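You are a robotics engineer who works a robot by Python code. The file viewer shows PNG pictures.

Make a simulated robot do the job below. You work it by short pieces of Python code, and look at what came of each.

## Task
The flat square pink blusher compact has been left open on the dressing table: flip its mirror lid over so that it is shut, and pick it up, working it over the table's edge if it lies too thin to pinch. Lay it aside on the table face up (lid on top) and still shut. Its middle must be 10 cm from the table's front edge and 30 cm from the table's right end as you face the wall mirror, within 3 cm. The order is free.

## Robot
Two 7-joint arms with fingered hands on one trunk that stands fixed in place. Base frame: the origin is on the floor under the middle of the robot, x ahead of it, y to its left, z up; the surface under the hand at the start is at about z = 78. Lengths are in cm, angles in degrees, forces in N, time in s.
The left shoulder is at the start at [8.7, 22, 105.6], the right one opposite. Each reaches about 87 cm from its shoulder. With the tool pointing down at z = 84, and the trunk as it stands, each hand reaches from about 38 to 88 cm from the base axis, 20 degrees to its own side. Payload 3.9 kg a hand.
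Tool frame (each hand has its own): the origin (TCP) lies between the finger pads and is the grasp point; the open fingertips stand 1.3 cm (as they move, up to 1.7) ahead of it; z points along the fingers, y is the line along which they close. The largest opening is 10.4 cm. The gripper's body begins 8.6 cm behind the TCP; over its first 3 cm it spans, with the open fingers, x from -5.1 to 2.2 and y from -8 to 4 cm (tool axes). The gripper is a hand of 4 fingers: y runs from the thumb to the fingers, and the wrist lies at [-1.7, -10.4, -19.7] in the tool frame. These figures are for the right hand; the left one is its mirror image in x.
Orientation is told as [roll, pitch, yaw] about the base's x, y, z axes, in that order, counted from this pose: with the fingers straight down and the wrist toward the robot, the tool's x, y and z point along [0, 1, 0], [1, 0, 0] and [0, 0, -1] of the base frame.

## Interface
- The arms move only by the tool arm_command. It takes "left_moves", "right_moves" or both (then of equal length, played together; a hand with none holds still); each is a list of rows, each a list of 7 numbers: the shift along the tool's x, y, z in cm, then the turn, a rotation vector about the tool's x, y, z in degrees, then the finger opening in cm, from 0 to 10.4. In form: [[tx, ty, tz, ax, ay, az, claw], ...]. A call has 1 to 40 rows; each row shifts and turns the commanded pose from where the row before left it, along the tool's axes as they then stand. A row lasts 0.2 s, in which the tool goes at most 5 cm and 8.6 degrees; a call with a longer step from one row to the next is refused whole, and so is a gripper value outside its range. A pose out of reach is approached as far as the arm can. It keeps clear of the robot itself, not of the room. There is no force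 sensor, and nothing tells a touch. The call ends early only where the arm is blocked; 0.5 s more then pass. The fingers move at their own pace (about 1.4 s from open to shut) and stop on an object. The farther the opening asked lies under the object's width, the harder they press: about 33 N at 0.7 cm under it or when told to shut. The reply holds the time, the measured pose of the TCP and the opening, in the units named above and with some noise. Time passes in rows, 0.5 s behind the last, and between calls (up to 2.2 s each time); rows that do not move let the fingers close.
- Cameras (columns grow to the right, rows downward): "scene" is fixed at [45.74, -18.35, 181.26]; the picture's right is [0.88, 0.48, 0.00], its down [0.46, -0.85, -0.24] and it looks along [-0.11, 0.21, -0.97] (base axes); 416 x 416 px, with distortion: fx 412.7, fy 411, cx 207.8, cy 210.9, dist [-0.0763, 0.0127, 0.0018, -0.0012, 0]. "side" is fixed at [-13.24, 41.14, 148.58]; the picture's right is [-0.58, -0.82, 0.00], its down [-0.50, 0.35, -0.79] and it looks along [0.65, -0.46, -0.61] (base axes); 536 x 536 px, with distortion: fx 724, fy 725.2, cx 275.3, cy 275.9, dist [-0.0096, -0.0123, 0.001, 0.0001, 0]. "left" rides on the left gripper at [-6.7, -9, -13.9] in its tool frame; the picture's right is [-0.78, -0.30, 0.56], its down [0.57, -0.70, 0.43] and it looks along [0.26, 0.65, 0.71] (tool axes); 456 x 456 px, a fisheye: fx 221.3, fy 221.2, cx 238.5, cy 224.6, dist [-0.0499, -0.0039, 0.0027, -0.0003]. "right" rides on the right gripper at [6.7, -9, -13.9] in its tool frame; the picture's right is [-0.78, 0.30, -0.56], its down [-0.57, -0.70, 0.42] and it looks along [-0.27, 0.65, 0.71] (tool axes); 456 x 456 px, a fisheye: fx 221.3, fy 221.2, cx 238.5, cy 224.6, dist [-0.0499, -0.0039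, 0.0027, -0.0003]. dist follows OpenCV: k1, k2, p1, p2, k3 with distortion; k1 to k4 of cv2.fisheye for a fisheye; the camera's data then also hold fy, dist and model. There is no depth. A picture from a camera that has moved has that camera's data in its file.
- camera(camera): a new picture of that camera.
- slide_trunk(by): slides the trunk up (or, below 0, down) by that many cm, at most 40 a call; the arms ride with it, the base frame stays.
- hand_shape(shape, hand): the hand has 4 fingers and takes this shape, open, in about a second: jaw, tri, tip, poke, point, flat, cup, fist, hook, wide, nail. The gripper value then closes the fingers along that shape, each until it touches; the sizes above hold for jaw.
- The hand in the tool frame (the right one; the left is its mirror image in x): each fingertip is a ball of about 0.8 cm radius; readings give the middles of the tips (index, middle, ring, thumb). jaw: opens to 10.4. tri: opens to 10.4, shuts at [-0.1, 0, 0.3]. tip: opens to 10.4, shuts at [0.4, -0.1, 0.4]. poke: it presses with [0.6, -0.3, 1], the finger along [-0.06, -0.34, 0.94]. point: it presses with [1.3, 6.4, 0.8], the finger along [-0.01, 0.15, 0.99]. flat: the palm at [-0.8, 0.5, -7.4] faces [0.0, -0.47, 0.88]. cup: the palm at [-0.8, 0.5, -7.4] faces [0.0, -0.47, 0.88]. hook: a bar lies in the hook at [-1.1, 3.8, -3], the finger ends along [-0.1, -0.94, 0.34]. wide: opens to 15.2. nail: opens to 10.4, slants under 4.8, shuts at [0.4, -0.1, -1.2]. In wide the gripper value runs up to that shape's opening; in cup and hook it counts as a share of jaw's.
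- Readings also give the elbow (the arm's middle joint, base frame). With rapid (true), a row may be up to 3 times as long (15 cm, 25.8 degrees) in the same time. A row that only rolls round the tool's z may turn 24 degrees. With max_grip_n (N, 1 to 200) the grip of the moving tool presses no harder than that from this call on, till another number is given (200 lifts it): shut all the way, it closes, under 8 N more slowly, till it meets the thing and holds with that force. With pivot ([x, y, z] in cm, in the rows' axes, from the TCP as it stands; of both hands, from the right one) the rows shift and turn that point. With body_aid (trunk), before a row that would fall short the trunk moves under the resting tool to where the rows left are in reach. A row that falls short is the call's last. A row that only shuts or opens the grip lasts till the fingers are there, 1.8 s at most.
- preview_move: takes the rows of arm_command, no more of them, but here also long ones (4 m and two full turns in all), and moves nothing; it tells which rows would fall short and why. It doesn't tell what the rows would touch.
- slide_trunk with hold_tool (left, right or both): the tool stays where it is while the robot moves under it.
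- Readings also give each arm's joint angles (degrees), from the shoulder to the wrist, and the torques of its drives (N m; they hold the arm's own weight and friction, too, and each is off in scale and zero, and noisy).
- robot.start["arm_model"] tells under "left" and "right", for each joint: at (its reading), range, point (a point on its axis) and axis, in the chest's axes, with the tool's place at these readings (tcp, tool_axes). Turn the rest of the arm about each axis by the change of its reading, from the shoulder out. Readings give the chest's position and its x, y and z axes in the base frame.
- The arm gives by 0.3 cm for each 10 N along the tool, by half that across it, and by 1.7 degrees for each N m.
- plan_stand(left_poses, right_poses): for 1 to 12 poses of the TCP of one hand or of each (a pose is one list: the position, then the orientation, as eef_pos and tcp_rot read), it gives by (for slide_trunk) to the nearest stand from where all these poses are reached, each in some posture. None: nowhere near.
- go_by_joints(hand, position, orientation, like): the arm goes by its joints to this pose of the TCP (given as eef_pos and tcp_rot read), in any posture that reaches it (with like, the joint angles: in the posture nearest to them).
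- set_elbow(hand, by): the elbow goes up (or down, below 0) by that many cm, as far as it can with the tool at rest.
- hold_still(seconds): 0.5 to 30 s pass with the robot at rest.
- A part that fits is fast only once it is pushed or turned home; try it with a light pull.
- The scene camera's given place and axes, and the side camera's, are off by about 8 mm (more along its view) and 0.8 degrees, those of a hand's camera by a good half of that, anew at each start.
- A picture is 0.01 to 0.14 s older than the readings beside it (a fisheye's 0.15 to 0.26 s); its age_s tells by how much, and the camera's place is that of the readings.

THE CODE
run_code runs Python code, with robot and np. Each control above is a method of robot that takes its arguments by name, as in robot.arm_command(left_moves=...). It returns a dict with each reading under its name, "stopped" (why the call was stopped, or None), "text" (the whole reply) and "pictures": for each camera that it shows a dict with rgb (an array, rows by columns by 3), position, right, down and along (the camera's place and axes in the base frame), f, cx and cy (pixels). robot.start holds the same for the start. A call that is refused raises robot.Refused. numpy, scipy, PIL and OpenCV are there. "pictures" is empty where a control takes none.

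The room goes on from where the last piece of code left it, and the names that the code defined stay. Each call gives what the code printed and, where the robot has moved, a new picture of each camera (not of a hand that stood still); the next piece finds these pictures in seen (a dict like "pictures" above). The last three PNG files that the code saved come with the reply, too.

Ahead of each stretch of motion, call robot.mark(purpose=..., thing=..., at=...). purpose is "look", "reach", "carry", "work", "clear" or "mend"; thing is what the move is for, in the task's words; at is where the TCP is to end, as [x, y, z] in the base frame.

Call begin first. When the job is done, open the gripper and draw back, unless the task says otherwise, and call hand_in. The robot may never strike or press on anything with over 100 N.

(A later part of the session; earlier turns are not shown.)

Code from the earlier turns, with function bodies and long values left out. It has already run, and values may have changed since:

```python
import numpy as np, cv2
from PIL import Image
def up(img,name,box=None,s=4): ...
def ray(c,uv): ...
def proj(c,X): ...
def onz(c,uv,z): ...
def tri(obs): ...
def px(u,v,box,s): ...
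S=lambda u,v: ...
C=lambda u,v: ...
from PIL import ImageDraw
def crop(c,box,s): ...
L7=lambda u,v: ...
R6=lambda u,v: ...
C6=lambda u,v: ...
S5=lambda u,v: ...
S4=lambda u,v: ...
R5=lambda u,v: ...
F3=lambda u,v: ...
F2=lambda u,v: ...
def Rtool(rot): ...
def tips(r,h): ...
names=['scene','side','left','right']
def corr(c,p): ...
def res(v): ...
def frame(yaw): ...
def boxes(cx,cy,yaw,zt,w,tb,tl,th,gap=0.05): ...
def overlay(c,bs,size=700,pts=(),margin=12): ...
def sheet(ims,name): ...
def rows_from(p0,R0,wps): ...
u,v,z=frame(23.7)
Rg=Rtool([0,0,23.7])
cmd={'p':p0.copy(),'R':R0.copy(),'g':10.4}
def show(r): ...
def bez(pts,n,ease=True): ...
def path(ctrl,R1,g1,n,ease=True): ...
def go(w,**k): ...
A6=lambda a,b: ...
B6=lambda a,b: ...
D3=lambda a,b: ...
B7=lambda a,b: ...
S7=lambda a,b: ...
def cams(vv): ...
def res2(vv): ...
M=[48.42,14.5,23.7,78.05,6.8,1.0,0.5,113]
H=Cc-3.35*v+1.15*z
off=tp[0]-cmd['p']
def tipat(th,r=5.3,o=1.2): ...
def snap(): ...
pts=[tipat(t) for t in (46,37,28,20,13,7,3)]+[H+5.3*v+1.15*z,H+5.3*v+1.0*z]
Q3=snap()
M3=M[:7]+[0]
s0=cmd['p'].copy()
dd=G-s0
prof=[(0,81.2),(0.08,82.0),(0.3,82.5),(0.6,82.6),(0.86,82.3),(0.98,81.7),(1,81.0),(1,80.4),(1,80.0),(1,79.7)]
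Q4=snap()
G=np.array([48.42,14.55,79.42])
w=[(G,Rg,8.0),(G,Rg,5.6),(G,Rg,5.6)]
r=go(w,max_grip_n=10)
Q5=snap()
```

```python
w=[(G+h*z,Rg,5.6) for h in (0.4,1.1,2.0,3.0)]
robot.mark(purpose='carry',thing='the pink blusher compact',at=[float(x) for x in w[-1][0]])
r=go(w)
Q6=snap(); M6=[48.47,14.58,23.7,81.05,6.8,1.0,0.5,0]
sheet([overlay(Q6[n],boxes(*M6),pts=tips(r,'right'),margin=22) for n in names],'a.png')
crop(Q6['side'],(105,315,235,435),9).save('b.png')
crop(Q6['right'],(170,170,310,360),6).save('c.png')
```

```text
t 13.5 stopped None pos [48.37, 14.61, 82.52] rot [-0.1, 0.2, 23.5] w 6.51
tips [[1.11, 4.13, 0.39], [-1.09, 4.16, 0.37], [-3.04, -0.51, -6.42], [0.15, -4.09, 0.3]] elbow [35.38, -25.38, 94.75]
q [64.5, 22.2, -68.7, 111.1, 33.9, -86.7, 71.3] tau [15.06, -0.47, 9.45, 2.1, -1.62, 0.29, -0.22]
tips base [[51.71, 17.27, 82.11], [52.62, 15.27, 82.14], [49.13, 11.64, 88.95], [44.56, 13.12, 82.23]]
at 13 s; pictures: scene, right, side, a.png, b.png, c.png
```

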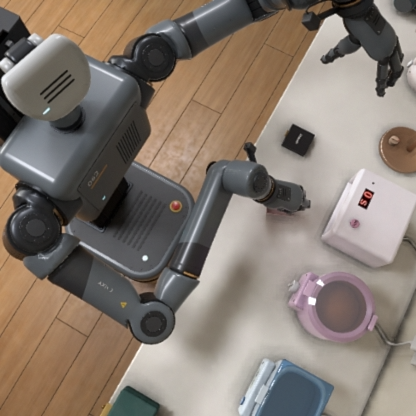

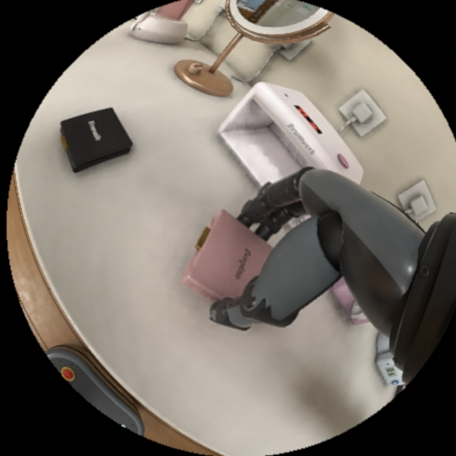

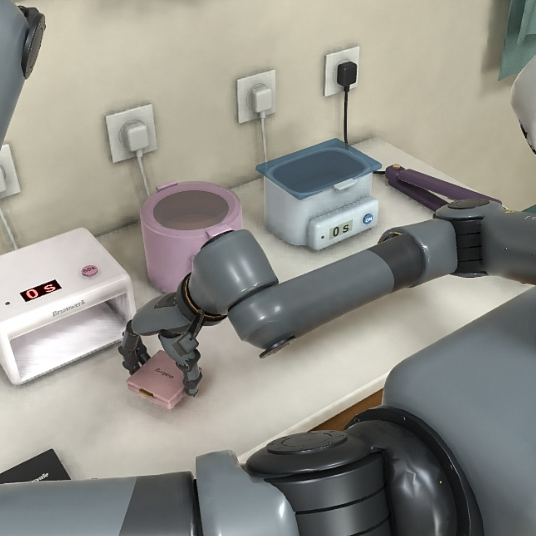

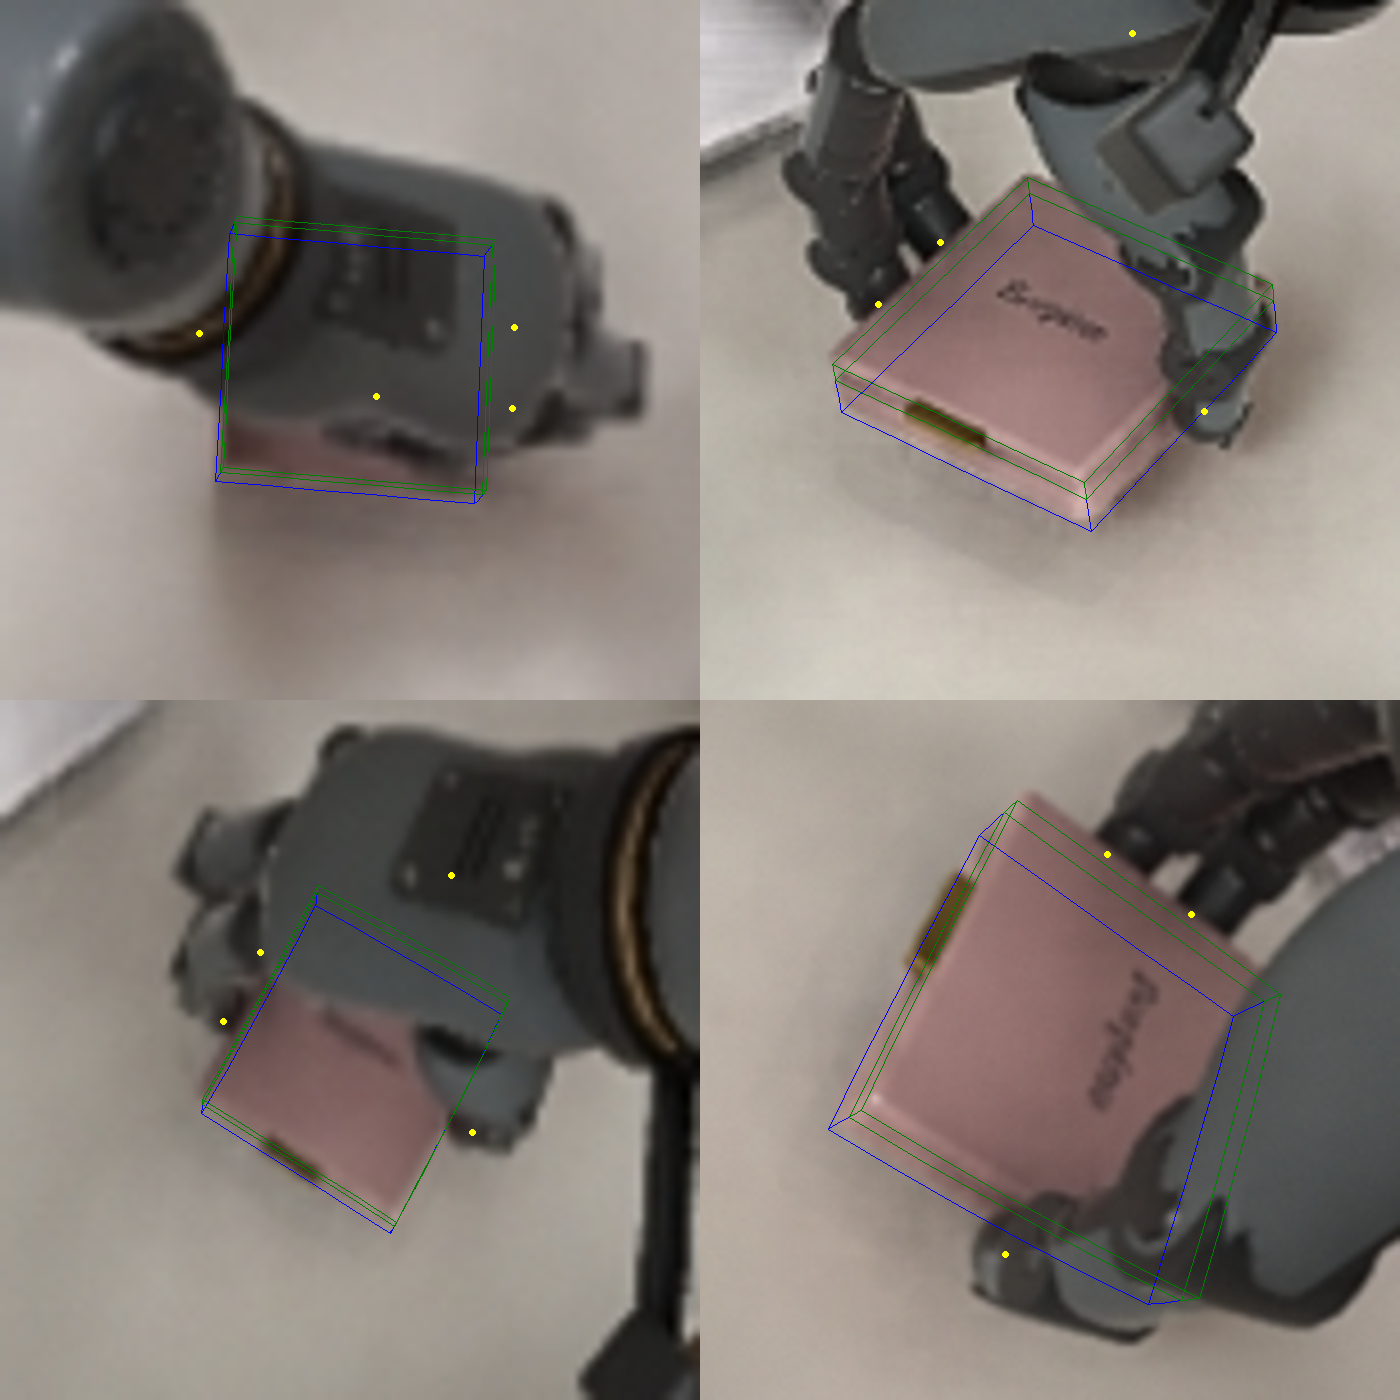

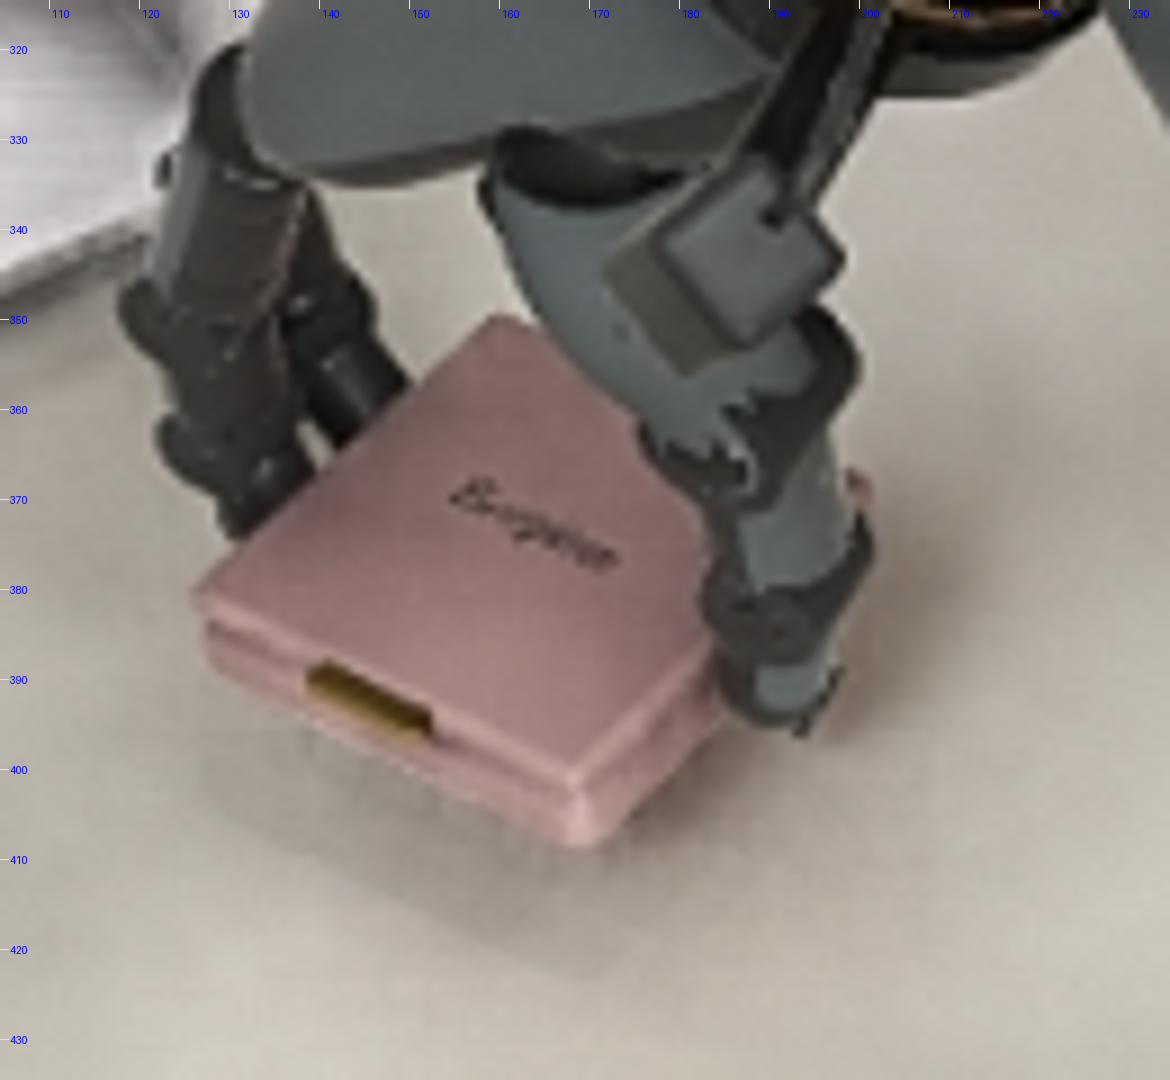

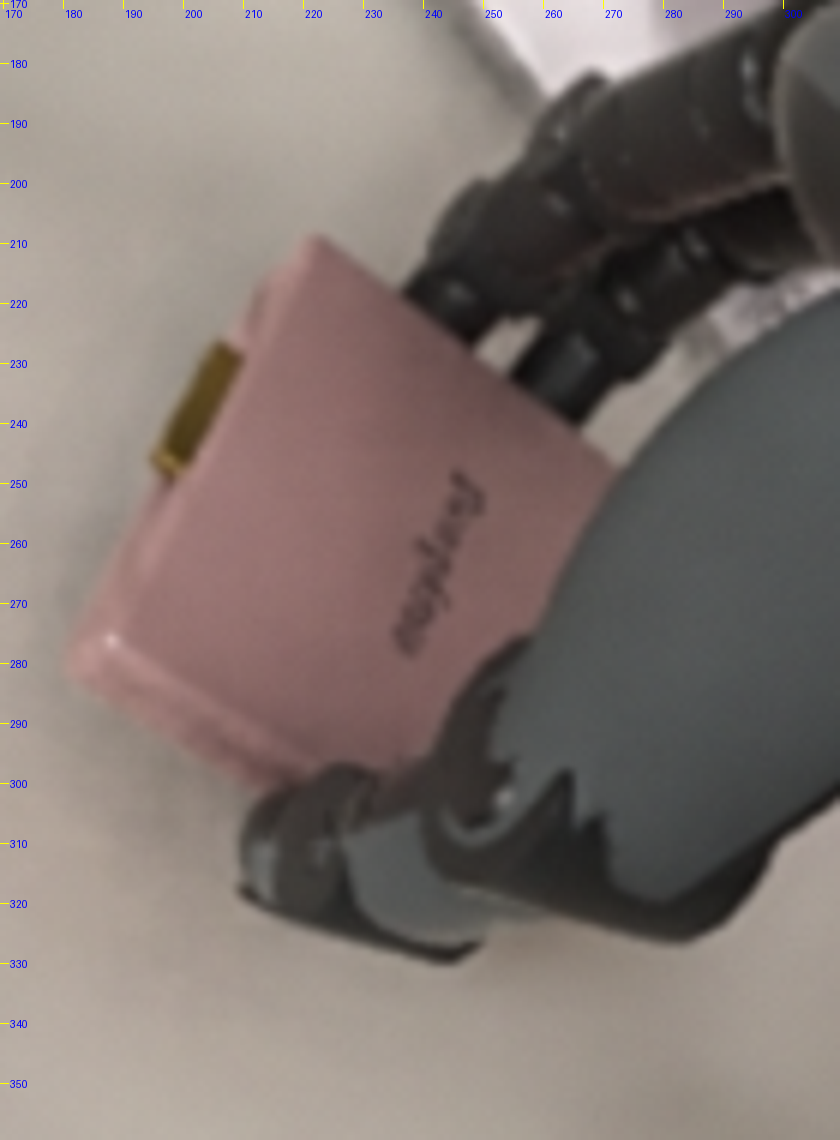

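```python
T=np.array([45.0,-28.8,79.42])
w=path([[48.2,13,92],[45,-28.8,93],T+1.4*z],Rg,5.6,19)+[(T+h*z,Rg,5.6) for h in (0.8,0.3,0.0)]
rows=rows_from(cmd['p'],cmd['R'],w)
print(max(np.linalg.norm(x[:3]) for x in rows),max(p[0][2] for p in w))
pv=robot.preview_move(right_moves=rows)['text'];print(pv)
if pv.startswith('every'):
    robot.mark(purpose='carry',thing='the pink blusher compact',at=[float(x) for x in T])
    r=go(w)
    Q7=snap(); M7=[45.05,-28.75,23.7,78.05,6.8,1.0,0.5,0]
    sheet([overlay(Q7[n],boxes(*M7),pts=tips(r,'right'),margin=22) for n in ['scene','side','right']],'a.png')
    up(Q7['right']['rgb'],'b.png',s=3)
```

```text
3.911309223196393 89.76466194012174
every row is in reach
right fingertips at the last pose, as now bent (base frame): [[48.3, -26.0, 79.2], [49.2, -28.1, 79.2], [45.7, -31.6, 86.0], [41.2, -30.2, 79.3]]
t 18.3 stopped None pos [44.85, -28.76, 79.62] rot [0.0, -0.1, 23.8] w 6.42
tips [[1.11, 4.13, 0.39], [-1.09, 4.16, 0.37], [-2.99, -0.42, -6.4], [0.15, -4.09, 0.3]] elbow [7.06, -36.96, 79.77]
q [-5.6, 29.5, 7.2, 138.6, 41.6, -92.0, -2.2] tau [6.45, 4.34, 4.57, 4.5, -0.83, 0.71, -0.34]
tips base [[48.18, -26.08, 79.24], [49.1, -28.08, 79.26], [45.66, -31.67, 86.02], [41.05, -30.27, 79.31]]
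at 18 s; pictures: scene, right, side, a.png, b.png
```

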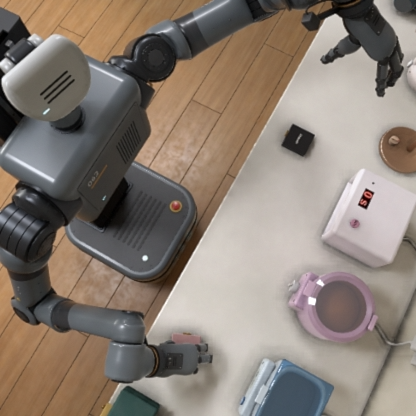

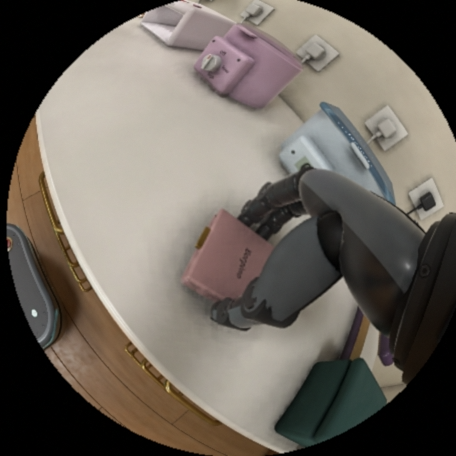

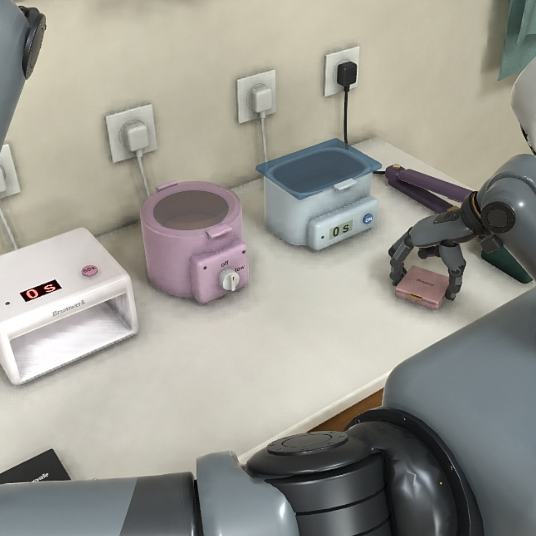

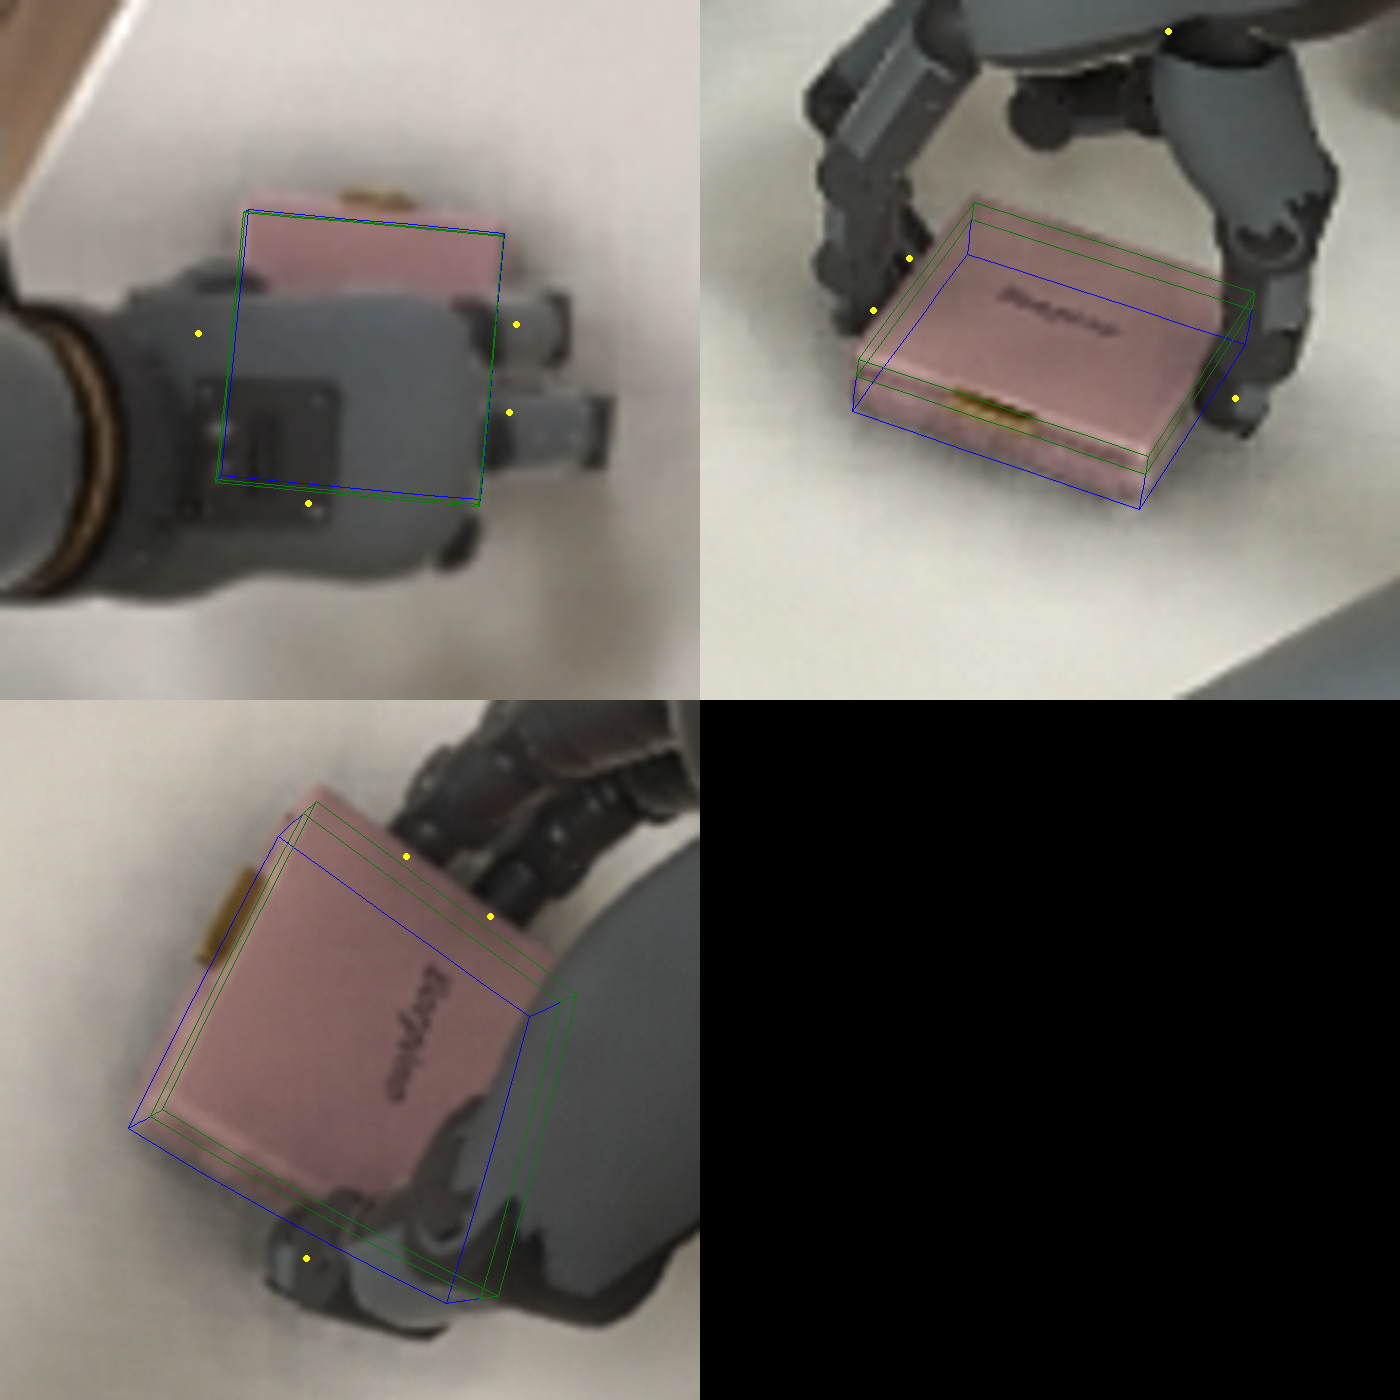

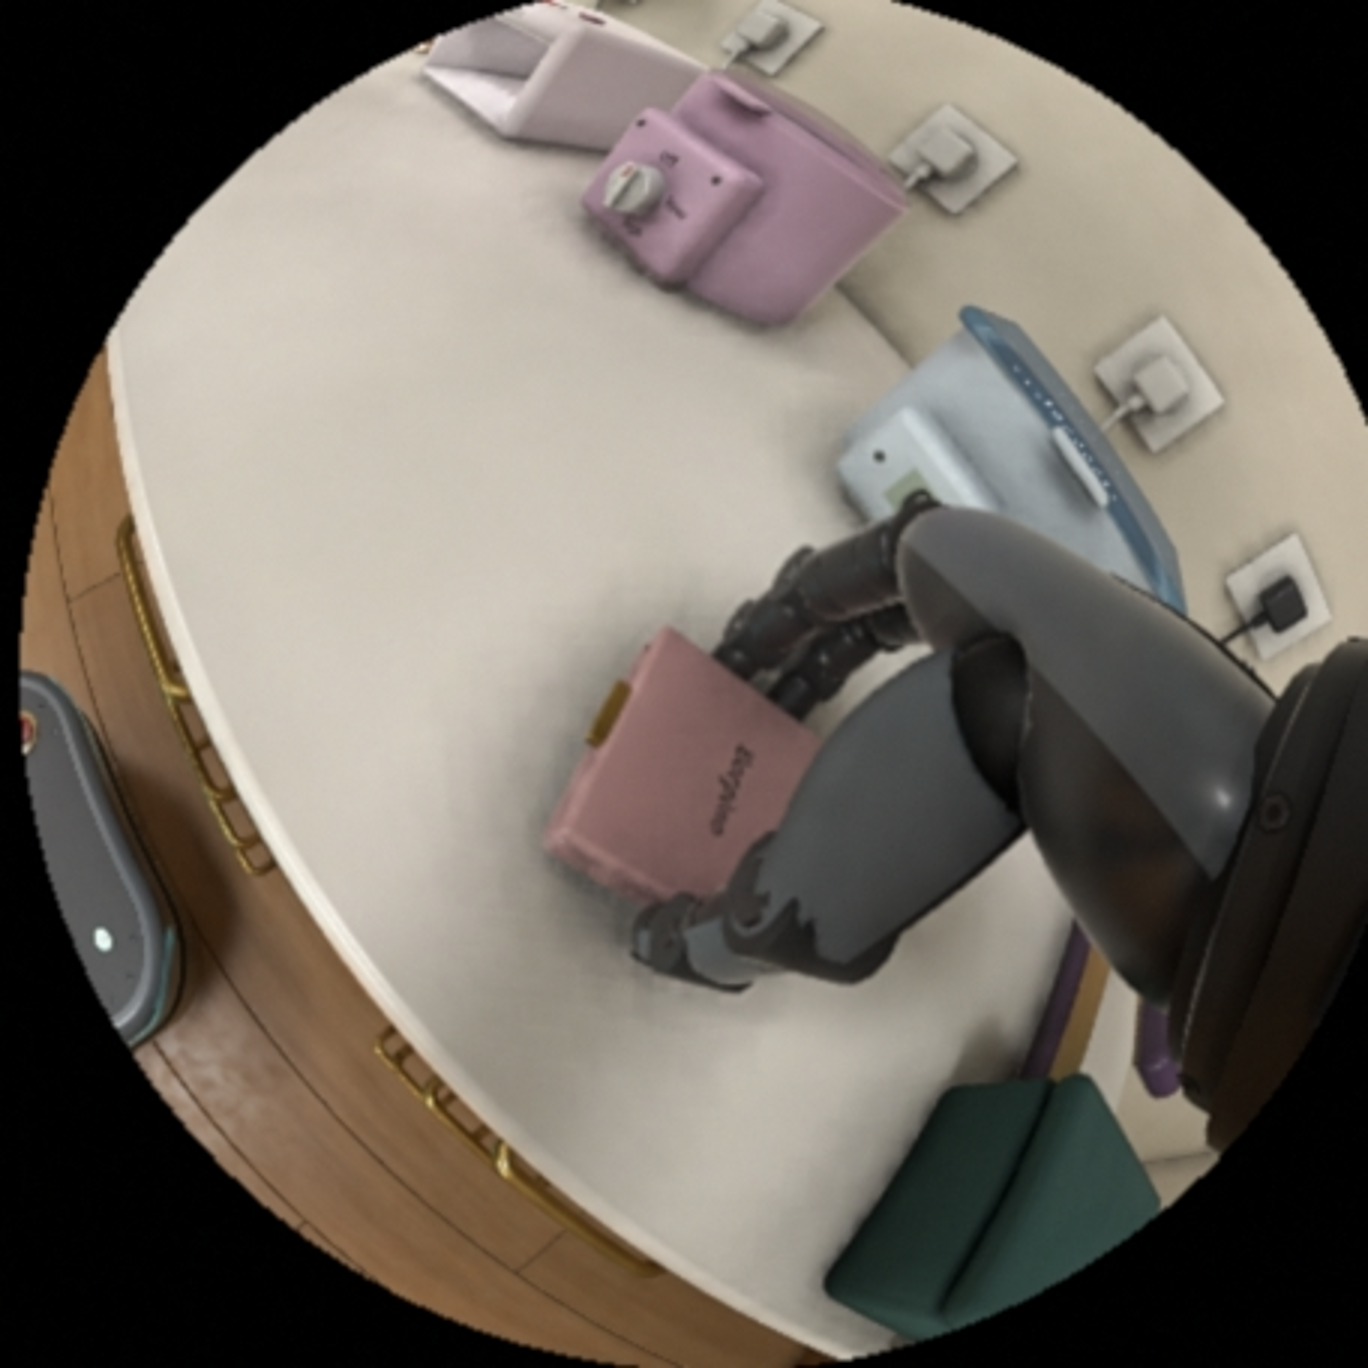

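```python
w=[(T,Rg,8.4)]+[(T+h*z,Rg,8.4) for h in (0.5,1.6,3.2)]
robot.mark(purpose='clear',thing='the pink blusher compact',at=[float(x) for x in w[-1][0]])
r=go(w)
Q8=snap(); M8=[44.95,-28.55,23.7,78.05,6.8,1.0,0.5,0]
sheet([overlay(Q8[n],boxes(*M8),margin=15) for n in ['scene','side','right']],'a.png')
sheet([crop(Q7['side'],(385,255,460,320),9),crop(Q8['side'],(385,255,460,320),9)],'b.png')
sheet([crop(Q4['right'],(160,200,280,320),6),crop(Q8['right'],(150,215,270,335),6)],'c.png')
```

```text
t 20.3 stopped None pos [45.06, -28.76, 82.72] rot [-0.1, -0.1, 23.8] w 8.36
tips [[1.04, 4.91, 0.37], [-1.15, 4.92, 0.51], [-3.03, -0.75, -5.44], [0.02, -5.11, 0.26]] elbow [8.93, -37.75, 80.26]
q [-1.7, 31.1, 9.5, 140.0, 44.9, -96.7, 0.5] tau [7.58, 4.27, 4.76, 3.69, -0.73, 0.62, -0.25]
tips base [[49.13, -25.83, 82.36], [50.03, -27.83, 82.22], [45.58, -31.83, 88.16], [40.38, -30.8, 82.45]]
at 20 s; pictures: scene, right, side, a.png, b.png, c.png
```

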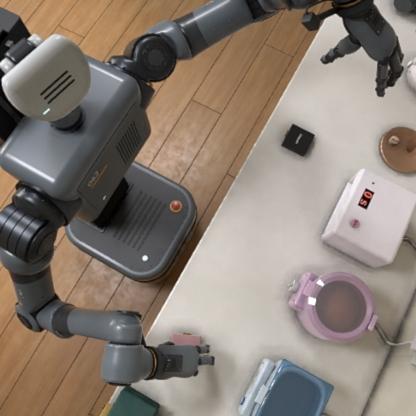

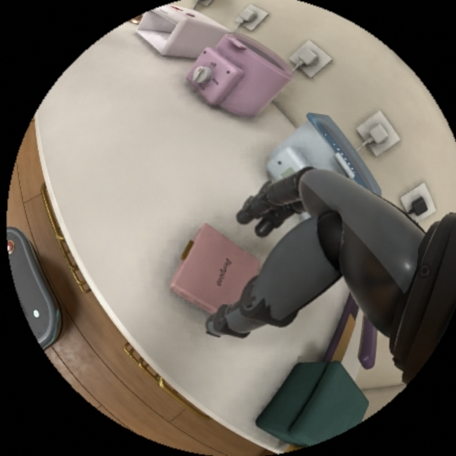

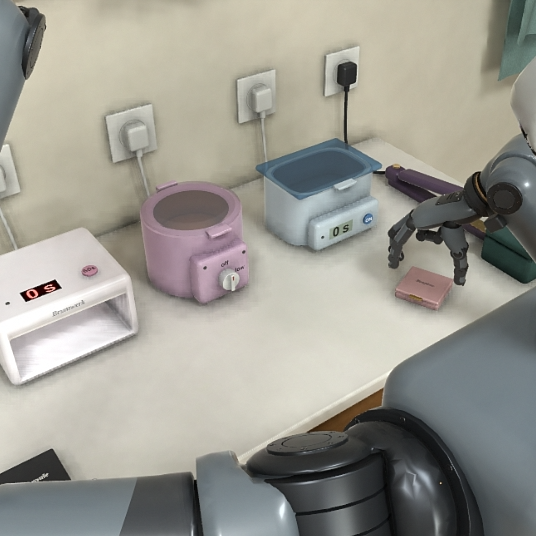

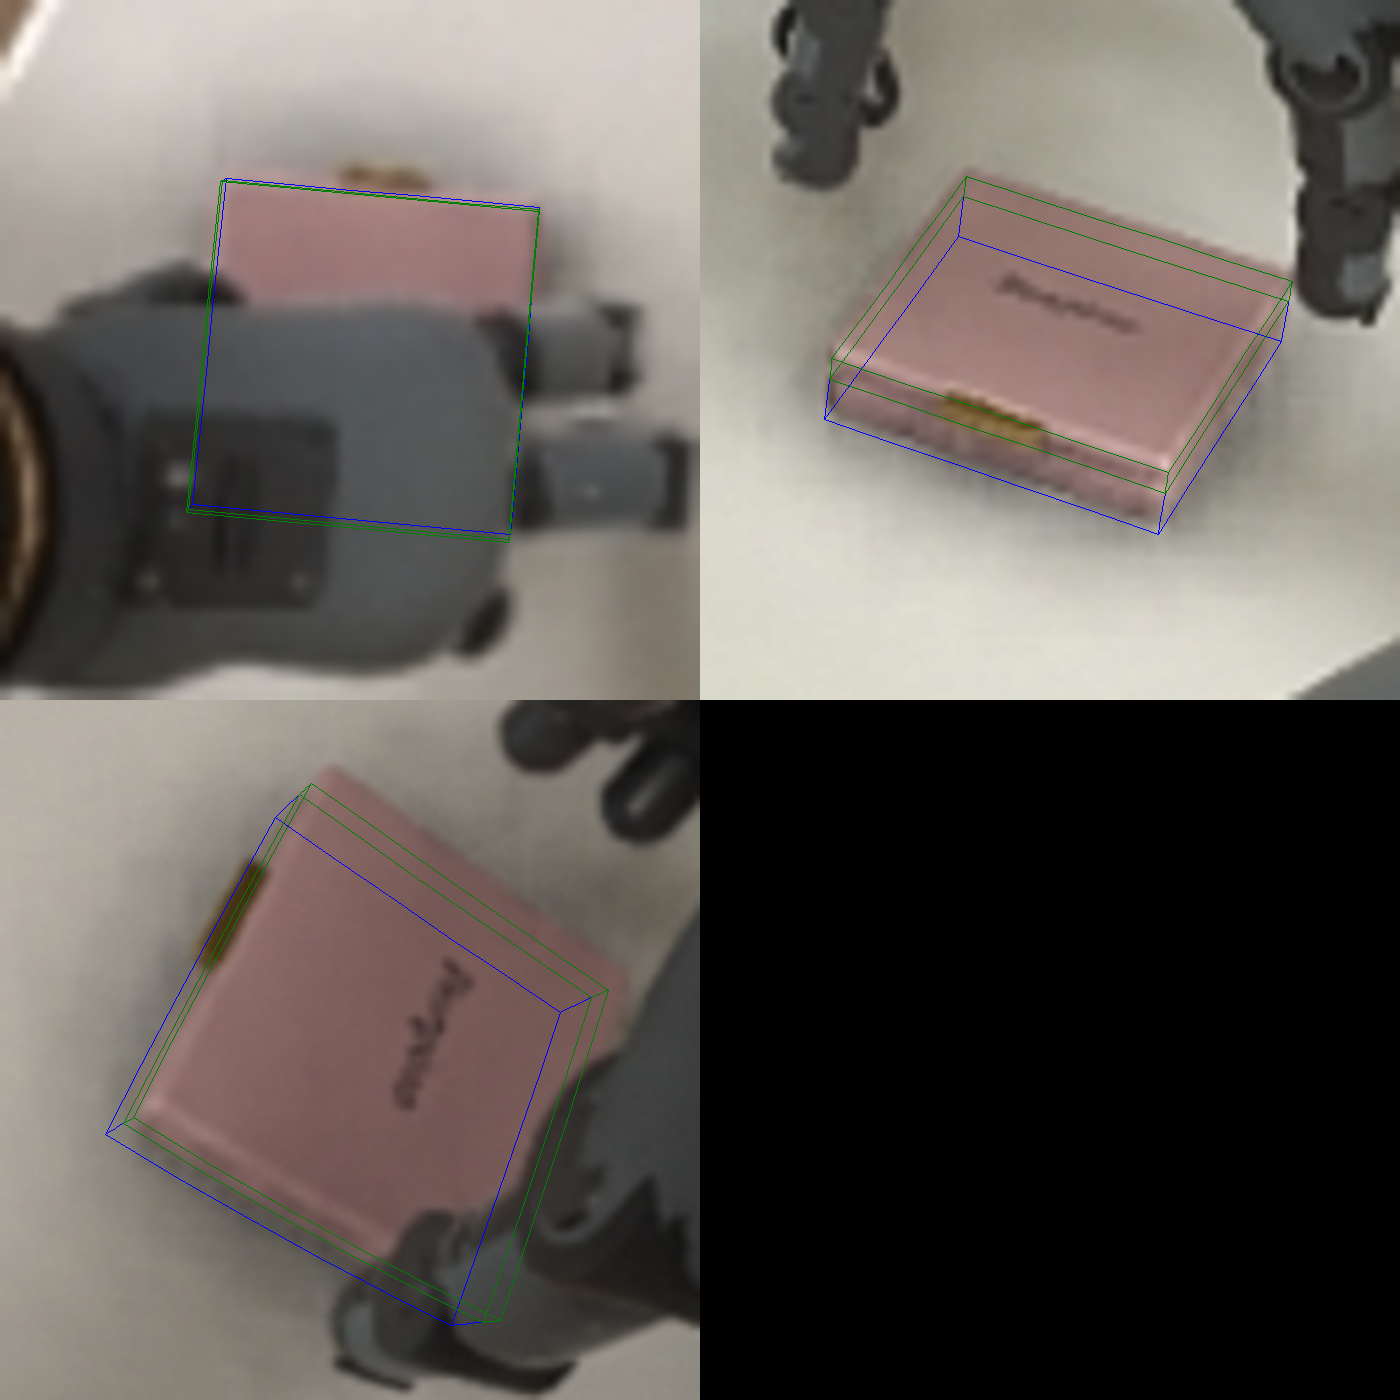

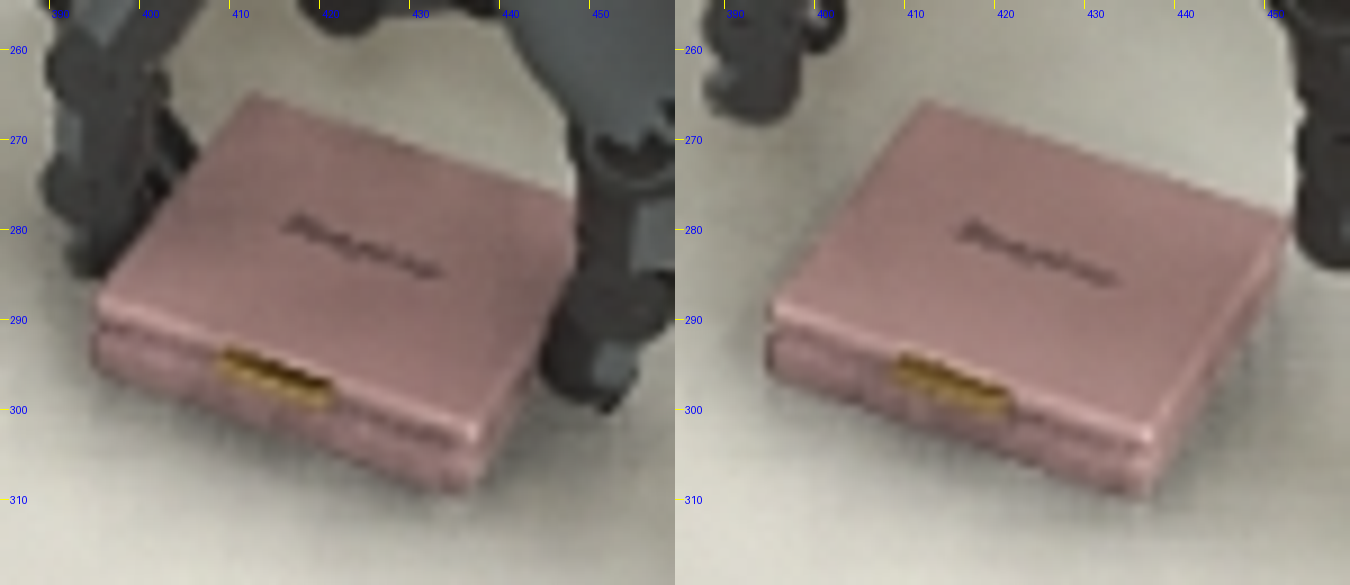

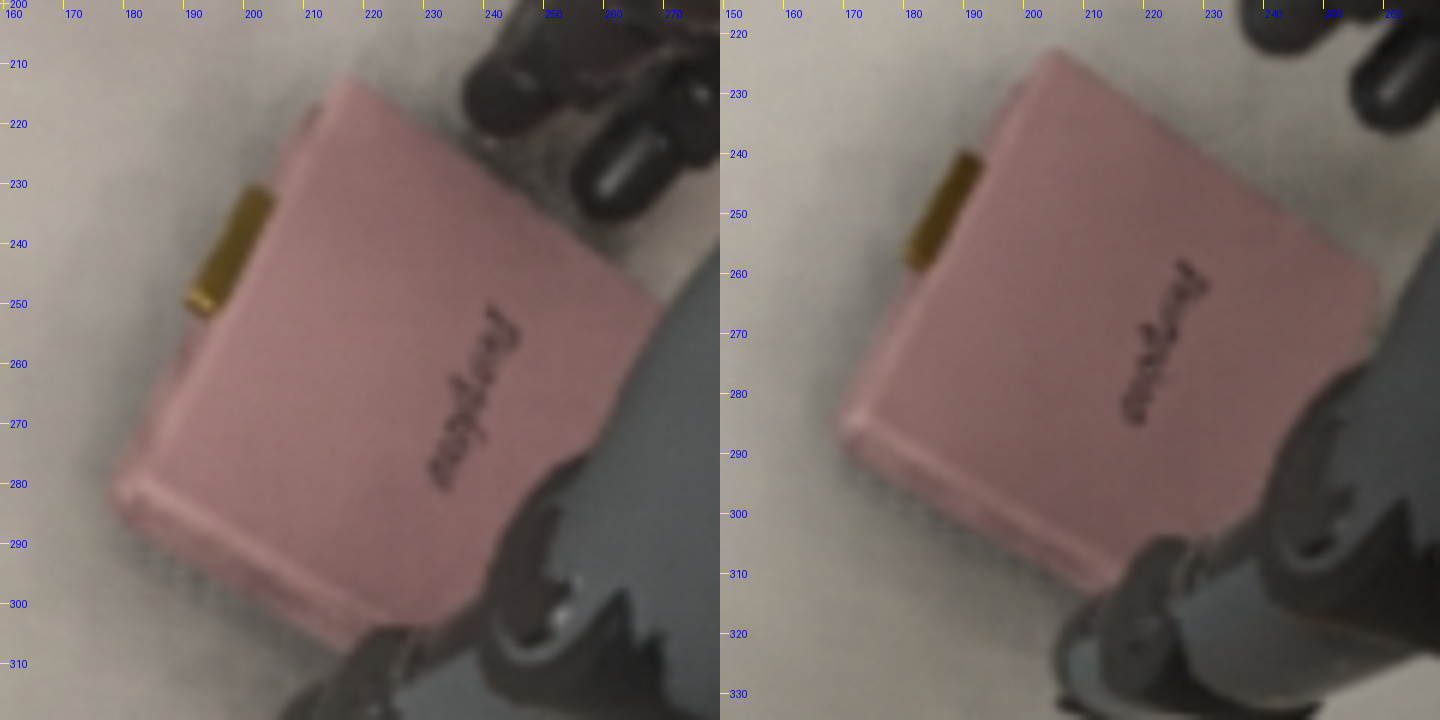

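```python
F=np.array([48,-21,95.])
w=path([[45,-28.8,90],F],Rg,10.4,7)
pv=robot.preview_move(right_moves=rows_from(cmd['p'],cmd['R'],w))['text'];print(pv)
if pv.startswith('every'):
    robot.mark(purpose='clear',thing='the pink blusher compact',at=[float(x) for x in F])
    r=go(w)
    Q9=snap(); M9=[45.05,-28.5,23.7,78.1,6.8,1.0,0.5,0]
    sheet([overlay(Q9[n],boxes(*M9),margin=15) for n in ['scene','side','right']],'a.png')
    im=Image.fromarray(Q9['right']['rgb']).resize((1368,1368),Image.BICUBIC); d=ImageDraw.Draw(im)
    for a,b in (([35,20,78.05],[35,-58.8,78.05]),([35,-58.8,78.05],[89,-58.8,78.05])):
        d.line([tuple(q) for q in (proj(Q9['right'],np.linspace(a,b,40))+.5)*3],fill='red')
    im.save('b.png')
    im=Image.fromarray(Q9['side']['rgb']).resize((1072,1072),Image.BICUBIC); d=ImageDraw.Draw(im)
    for a,b in (([35,20,78.05],[35,-58.8,78.05]),([35,-58.8,78.05],[89,-58.8,78.05])):
        d.line([tuple(q) for q in (proj(Q9['side'],np.linspace(a,b,40))+.5)*2],fill='red')
    im.save('c.png')
```

```text
every row is in reach
right fingertips at the last pose, as now bent (base frame): [[52.0, -17.9, 94.8], [53.0, -19.9, 94.8], [48.6, -23.9, 100.6], [43.3, -22.9, 94.9]]
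t 22.2 stopped None pos [48.0, -20.77, 95.19] rot [-0.1, 0.0, 23.8] w 10.13
tips [[1.19, 5.91, 0.31], [-1.1, 5.94, 0.33], [-3.03, -0.75, -5.44], [0.0, -6.0, 0.04]] elbow [20.47, -43.78, 90.37]
q [25.0, 51.5, -0.6, 138.9, 62.2, -101.2, 28.5] tau [11.91, 4.35, 6.25, 0.82, -1.12, 0.7, -0.29]
tips base [[52.93, -17.3, 94.88], [53.88, -19.38, 94.86], [48.53, -23.84, 100.64], [42.51, -23.19, 95.15]]
at 22 s; pictures: scene, right, side, a.png, b.png, c.png
```

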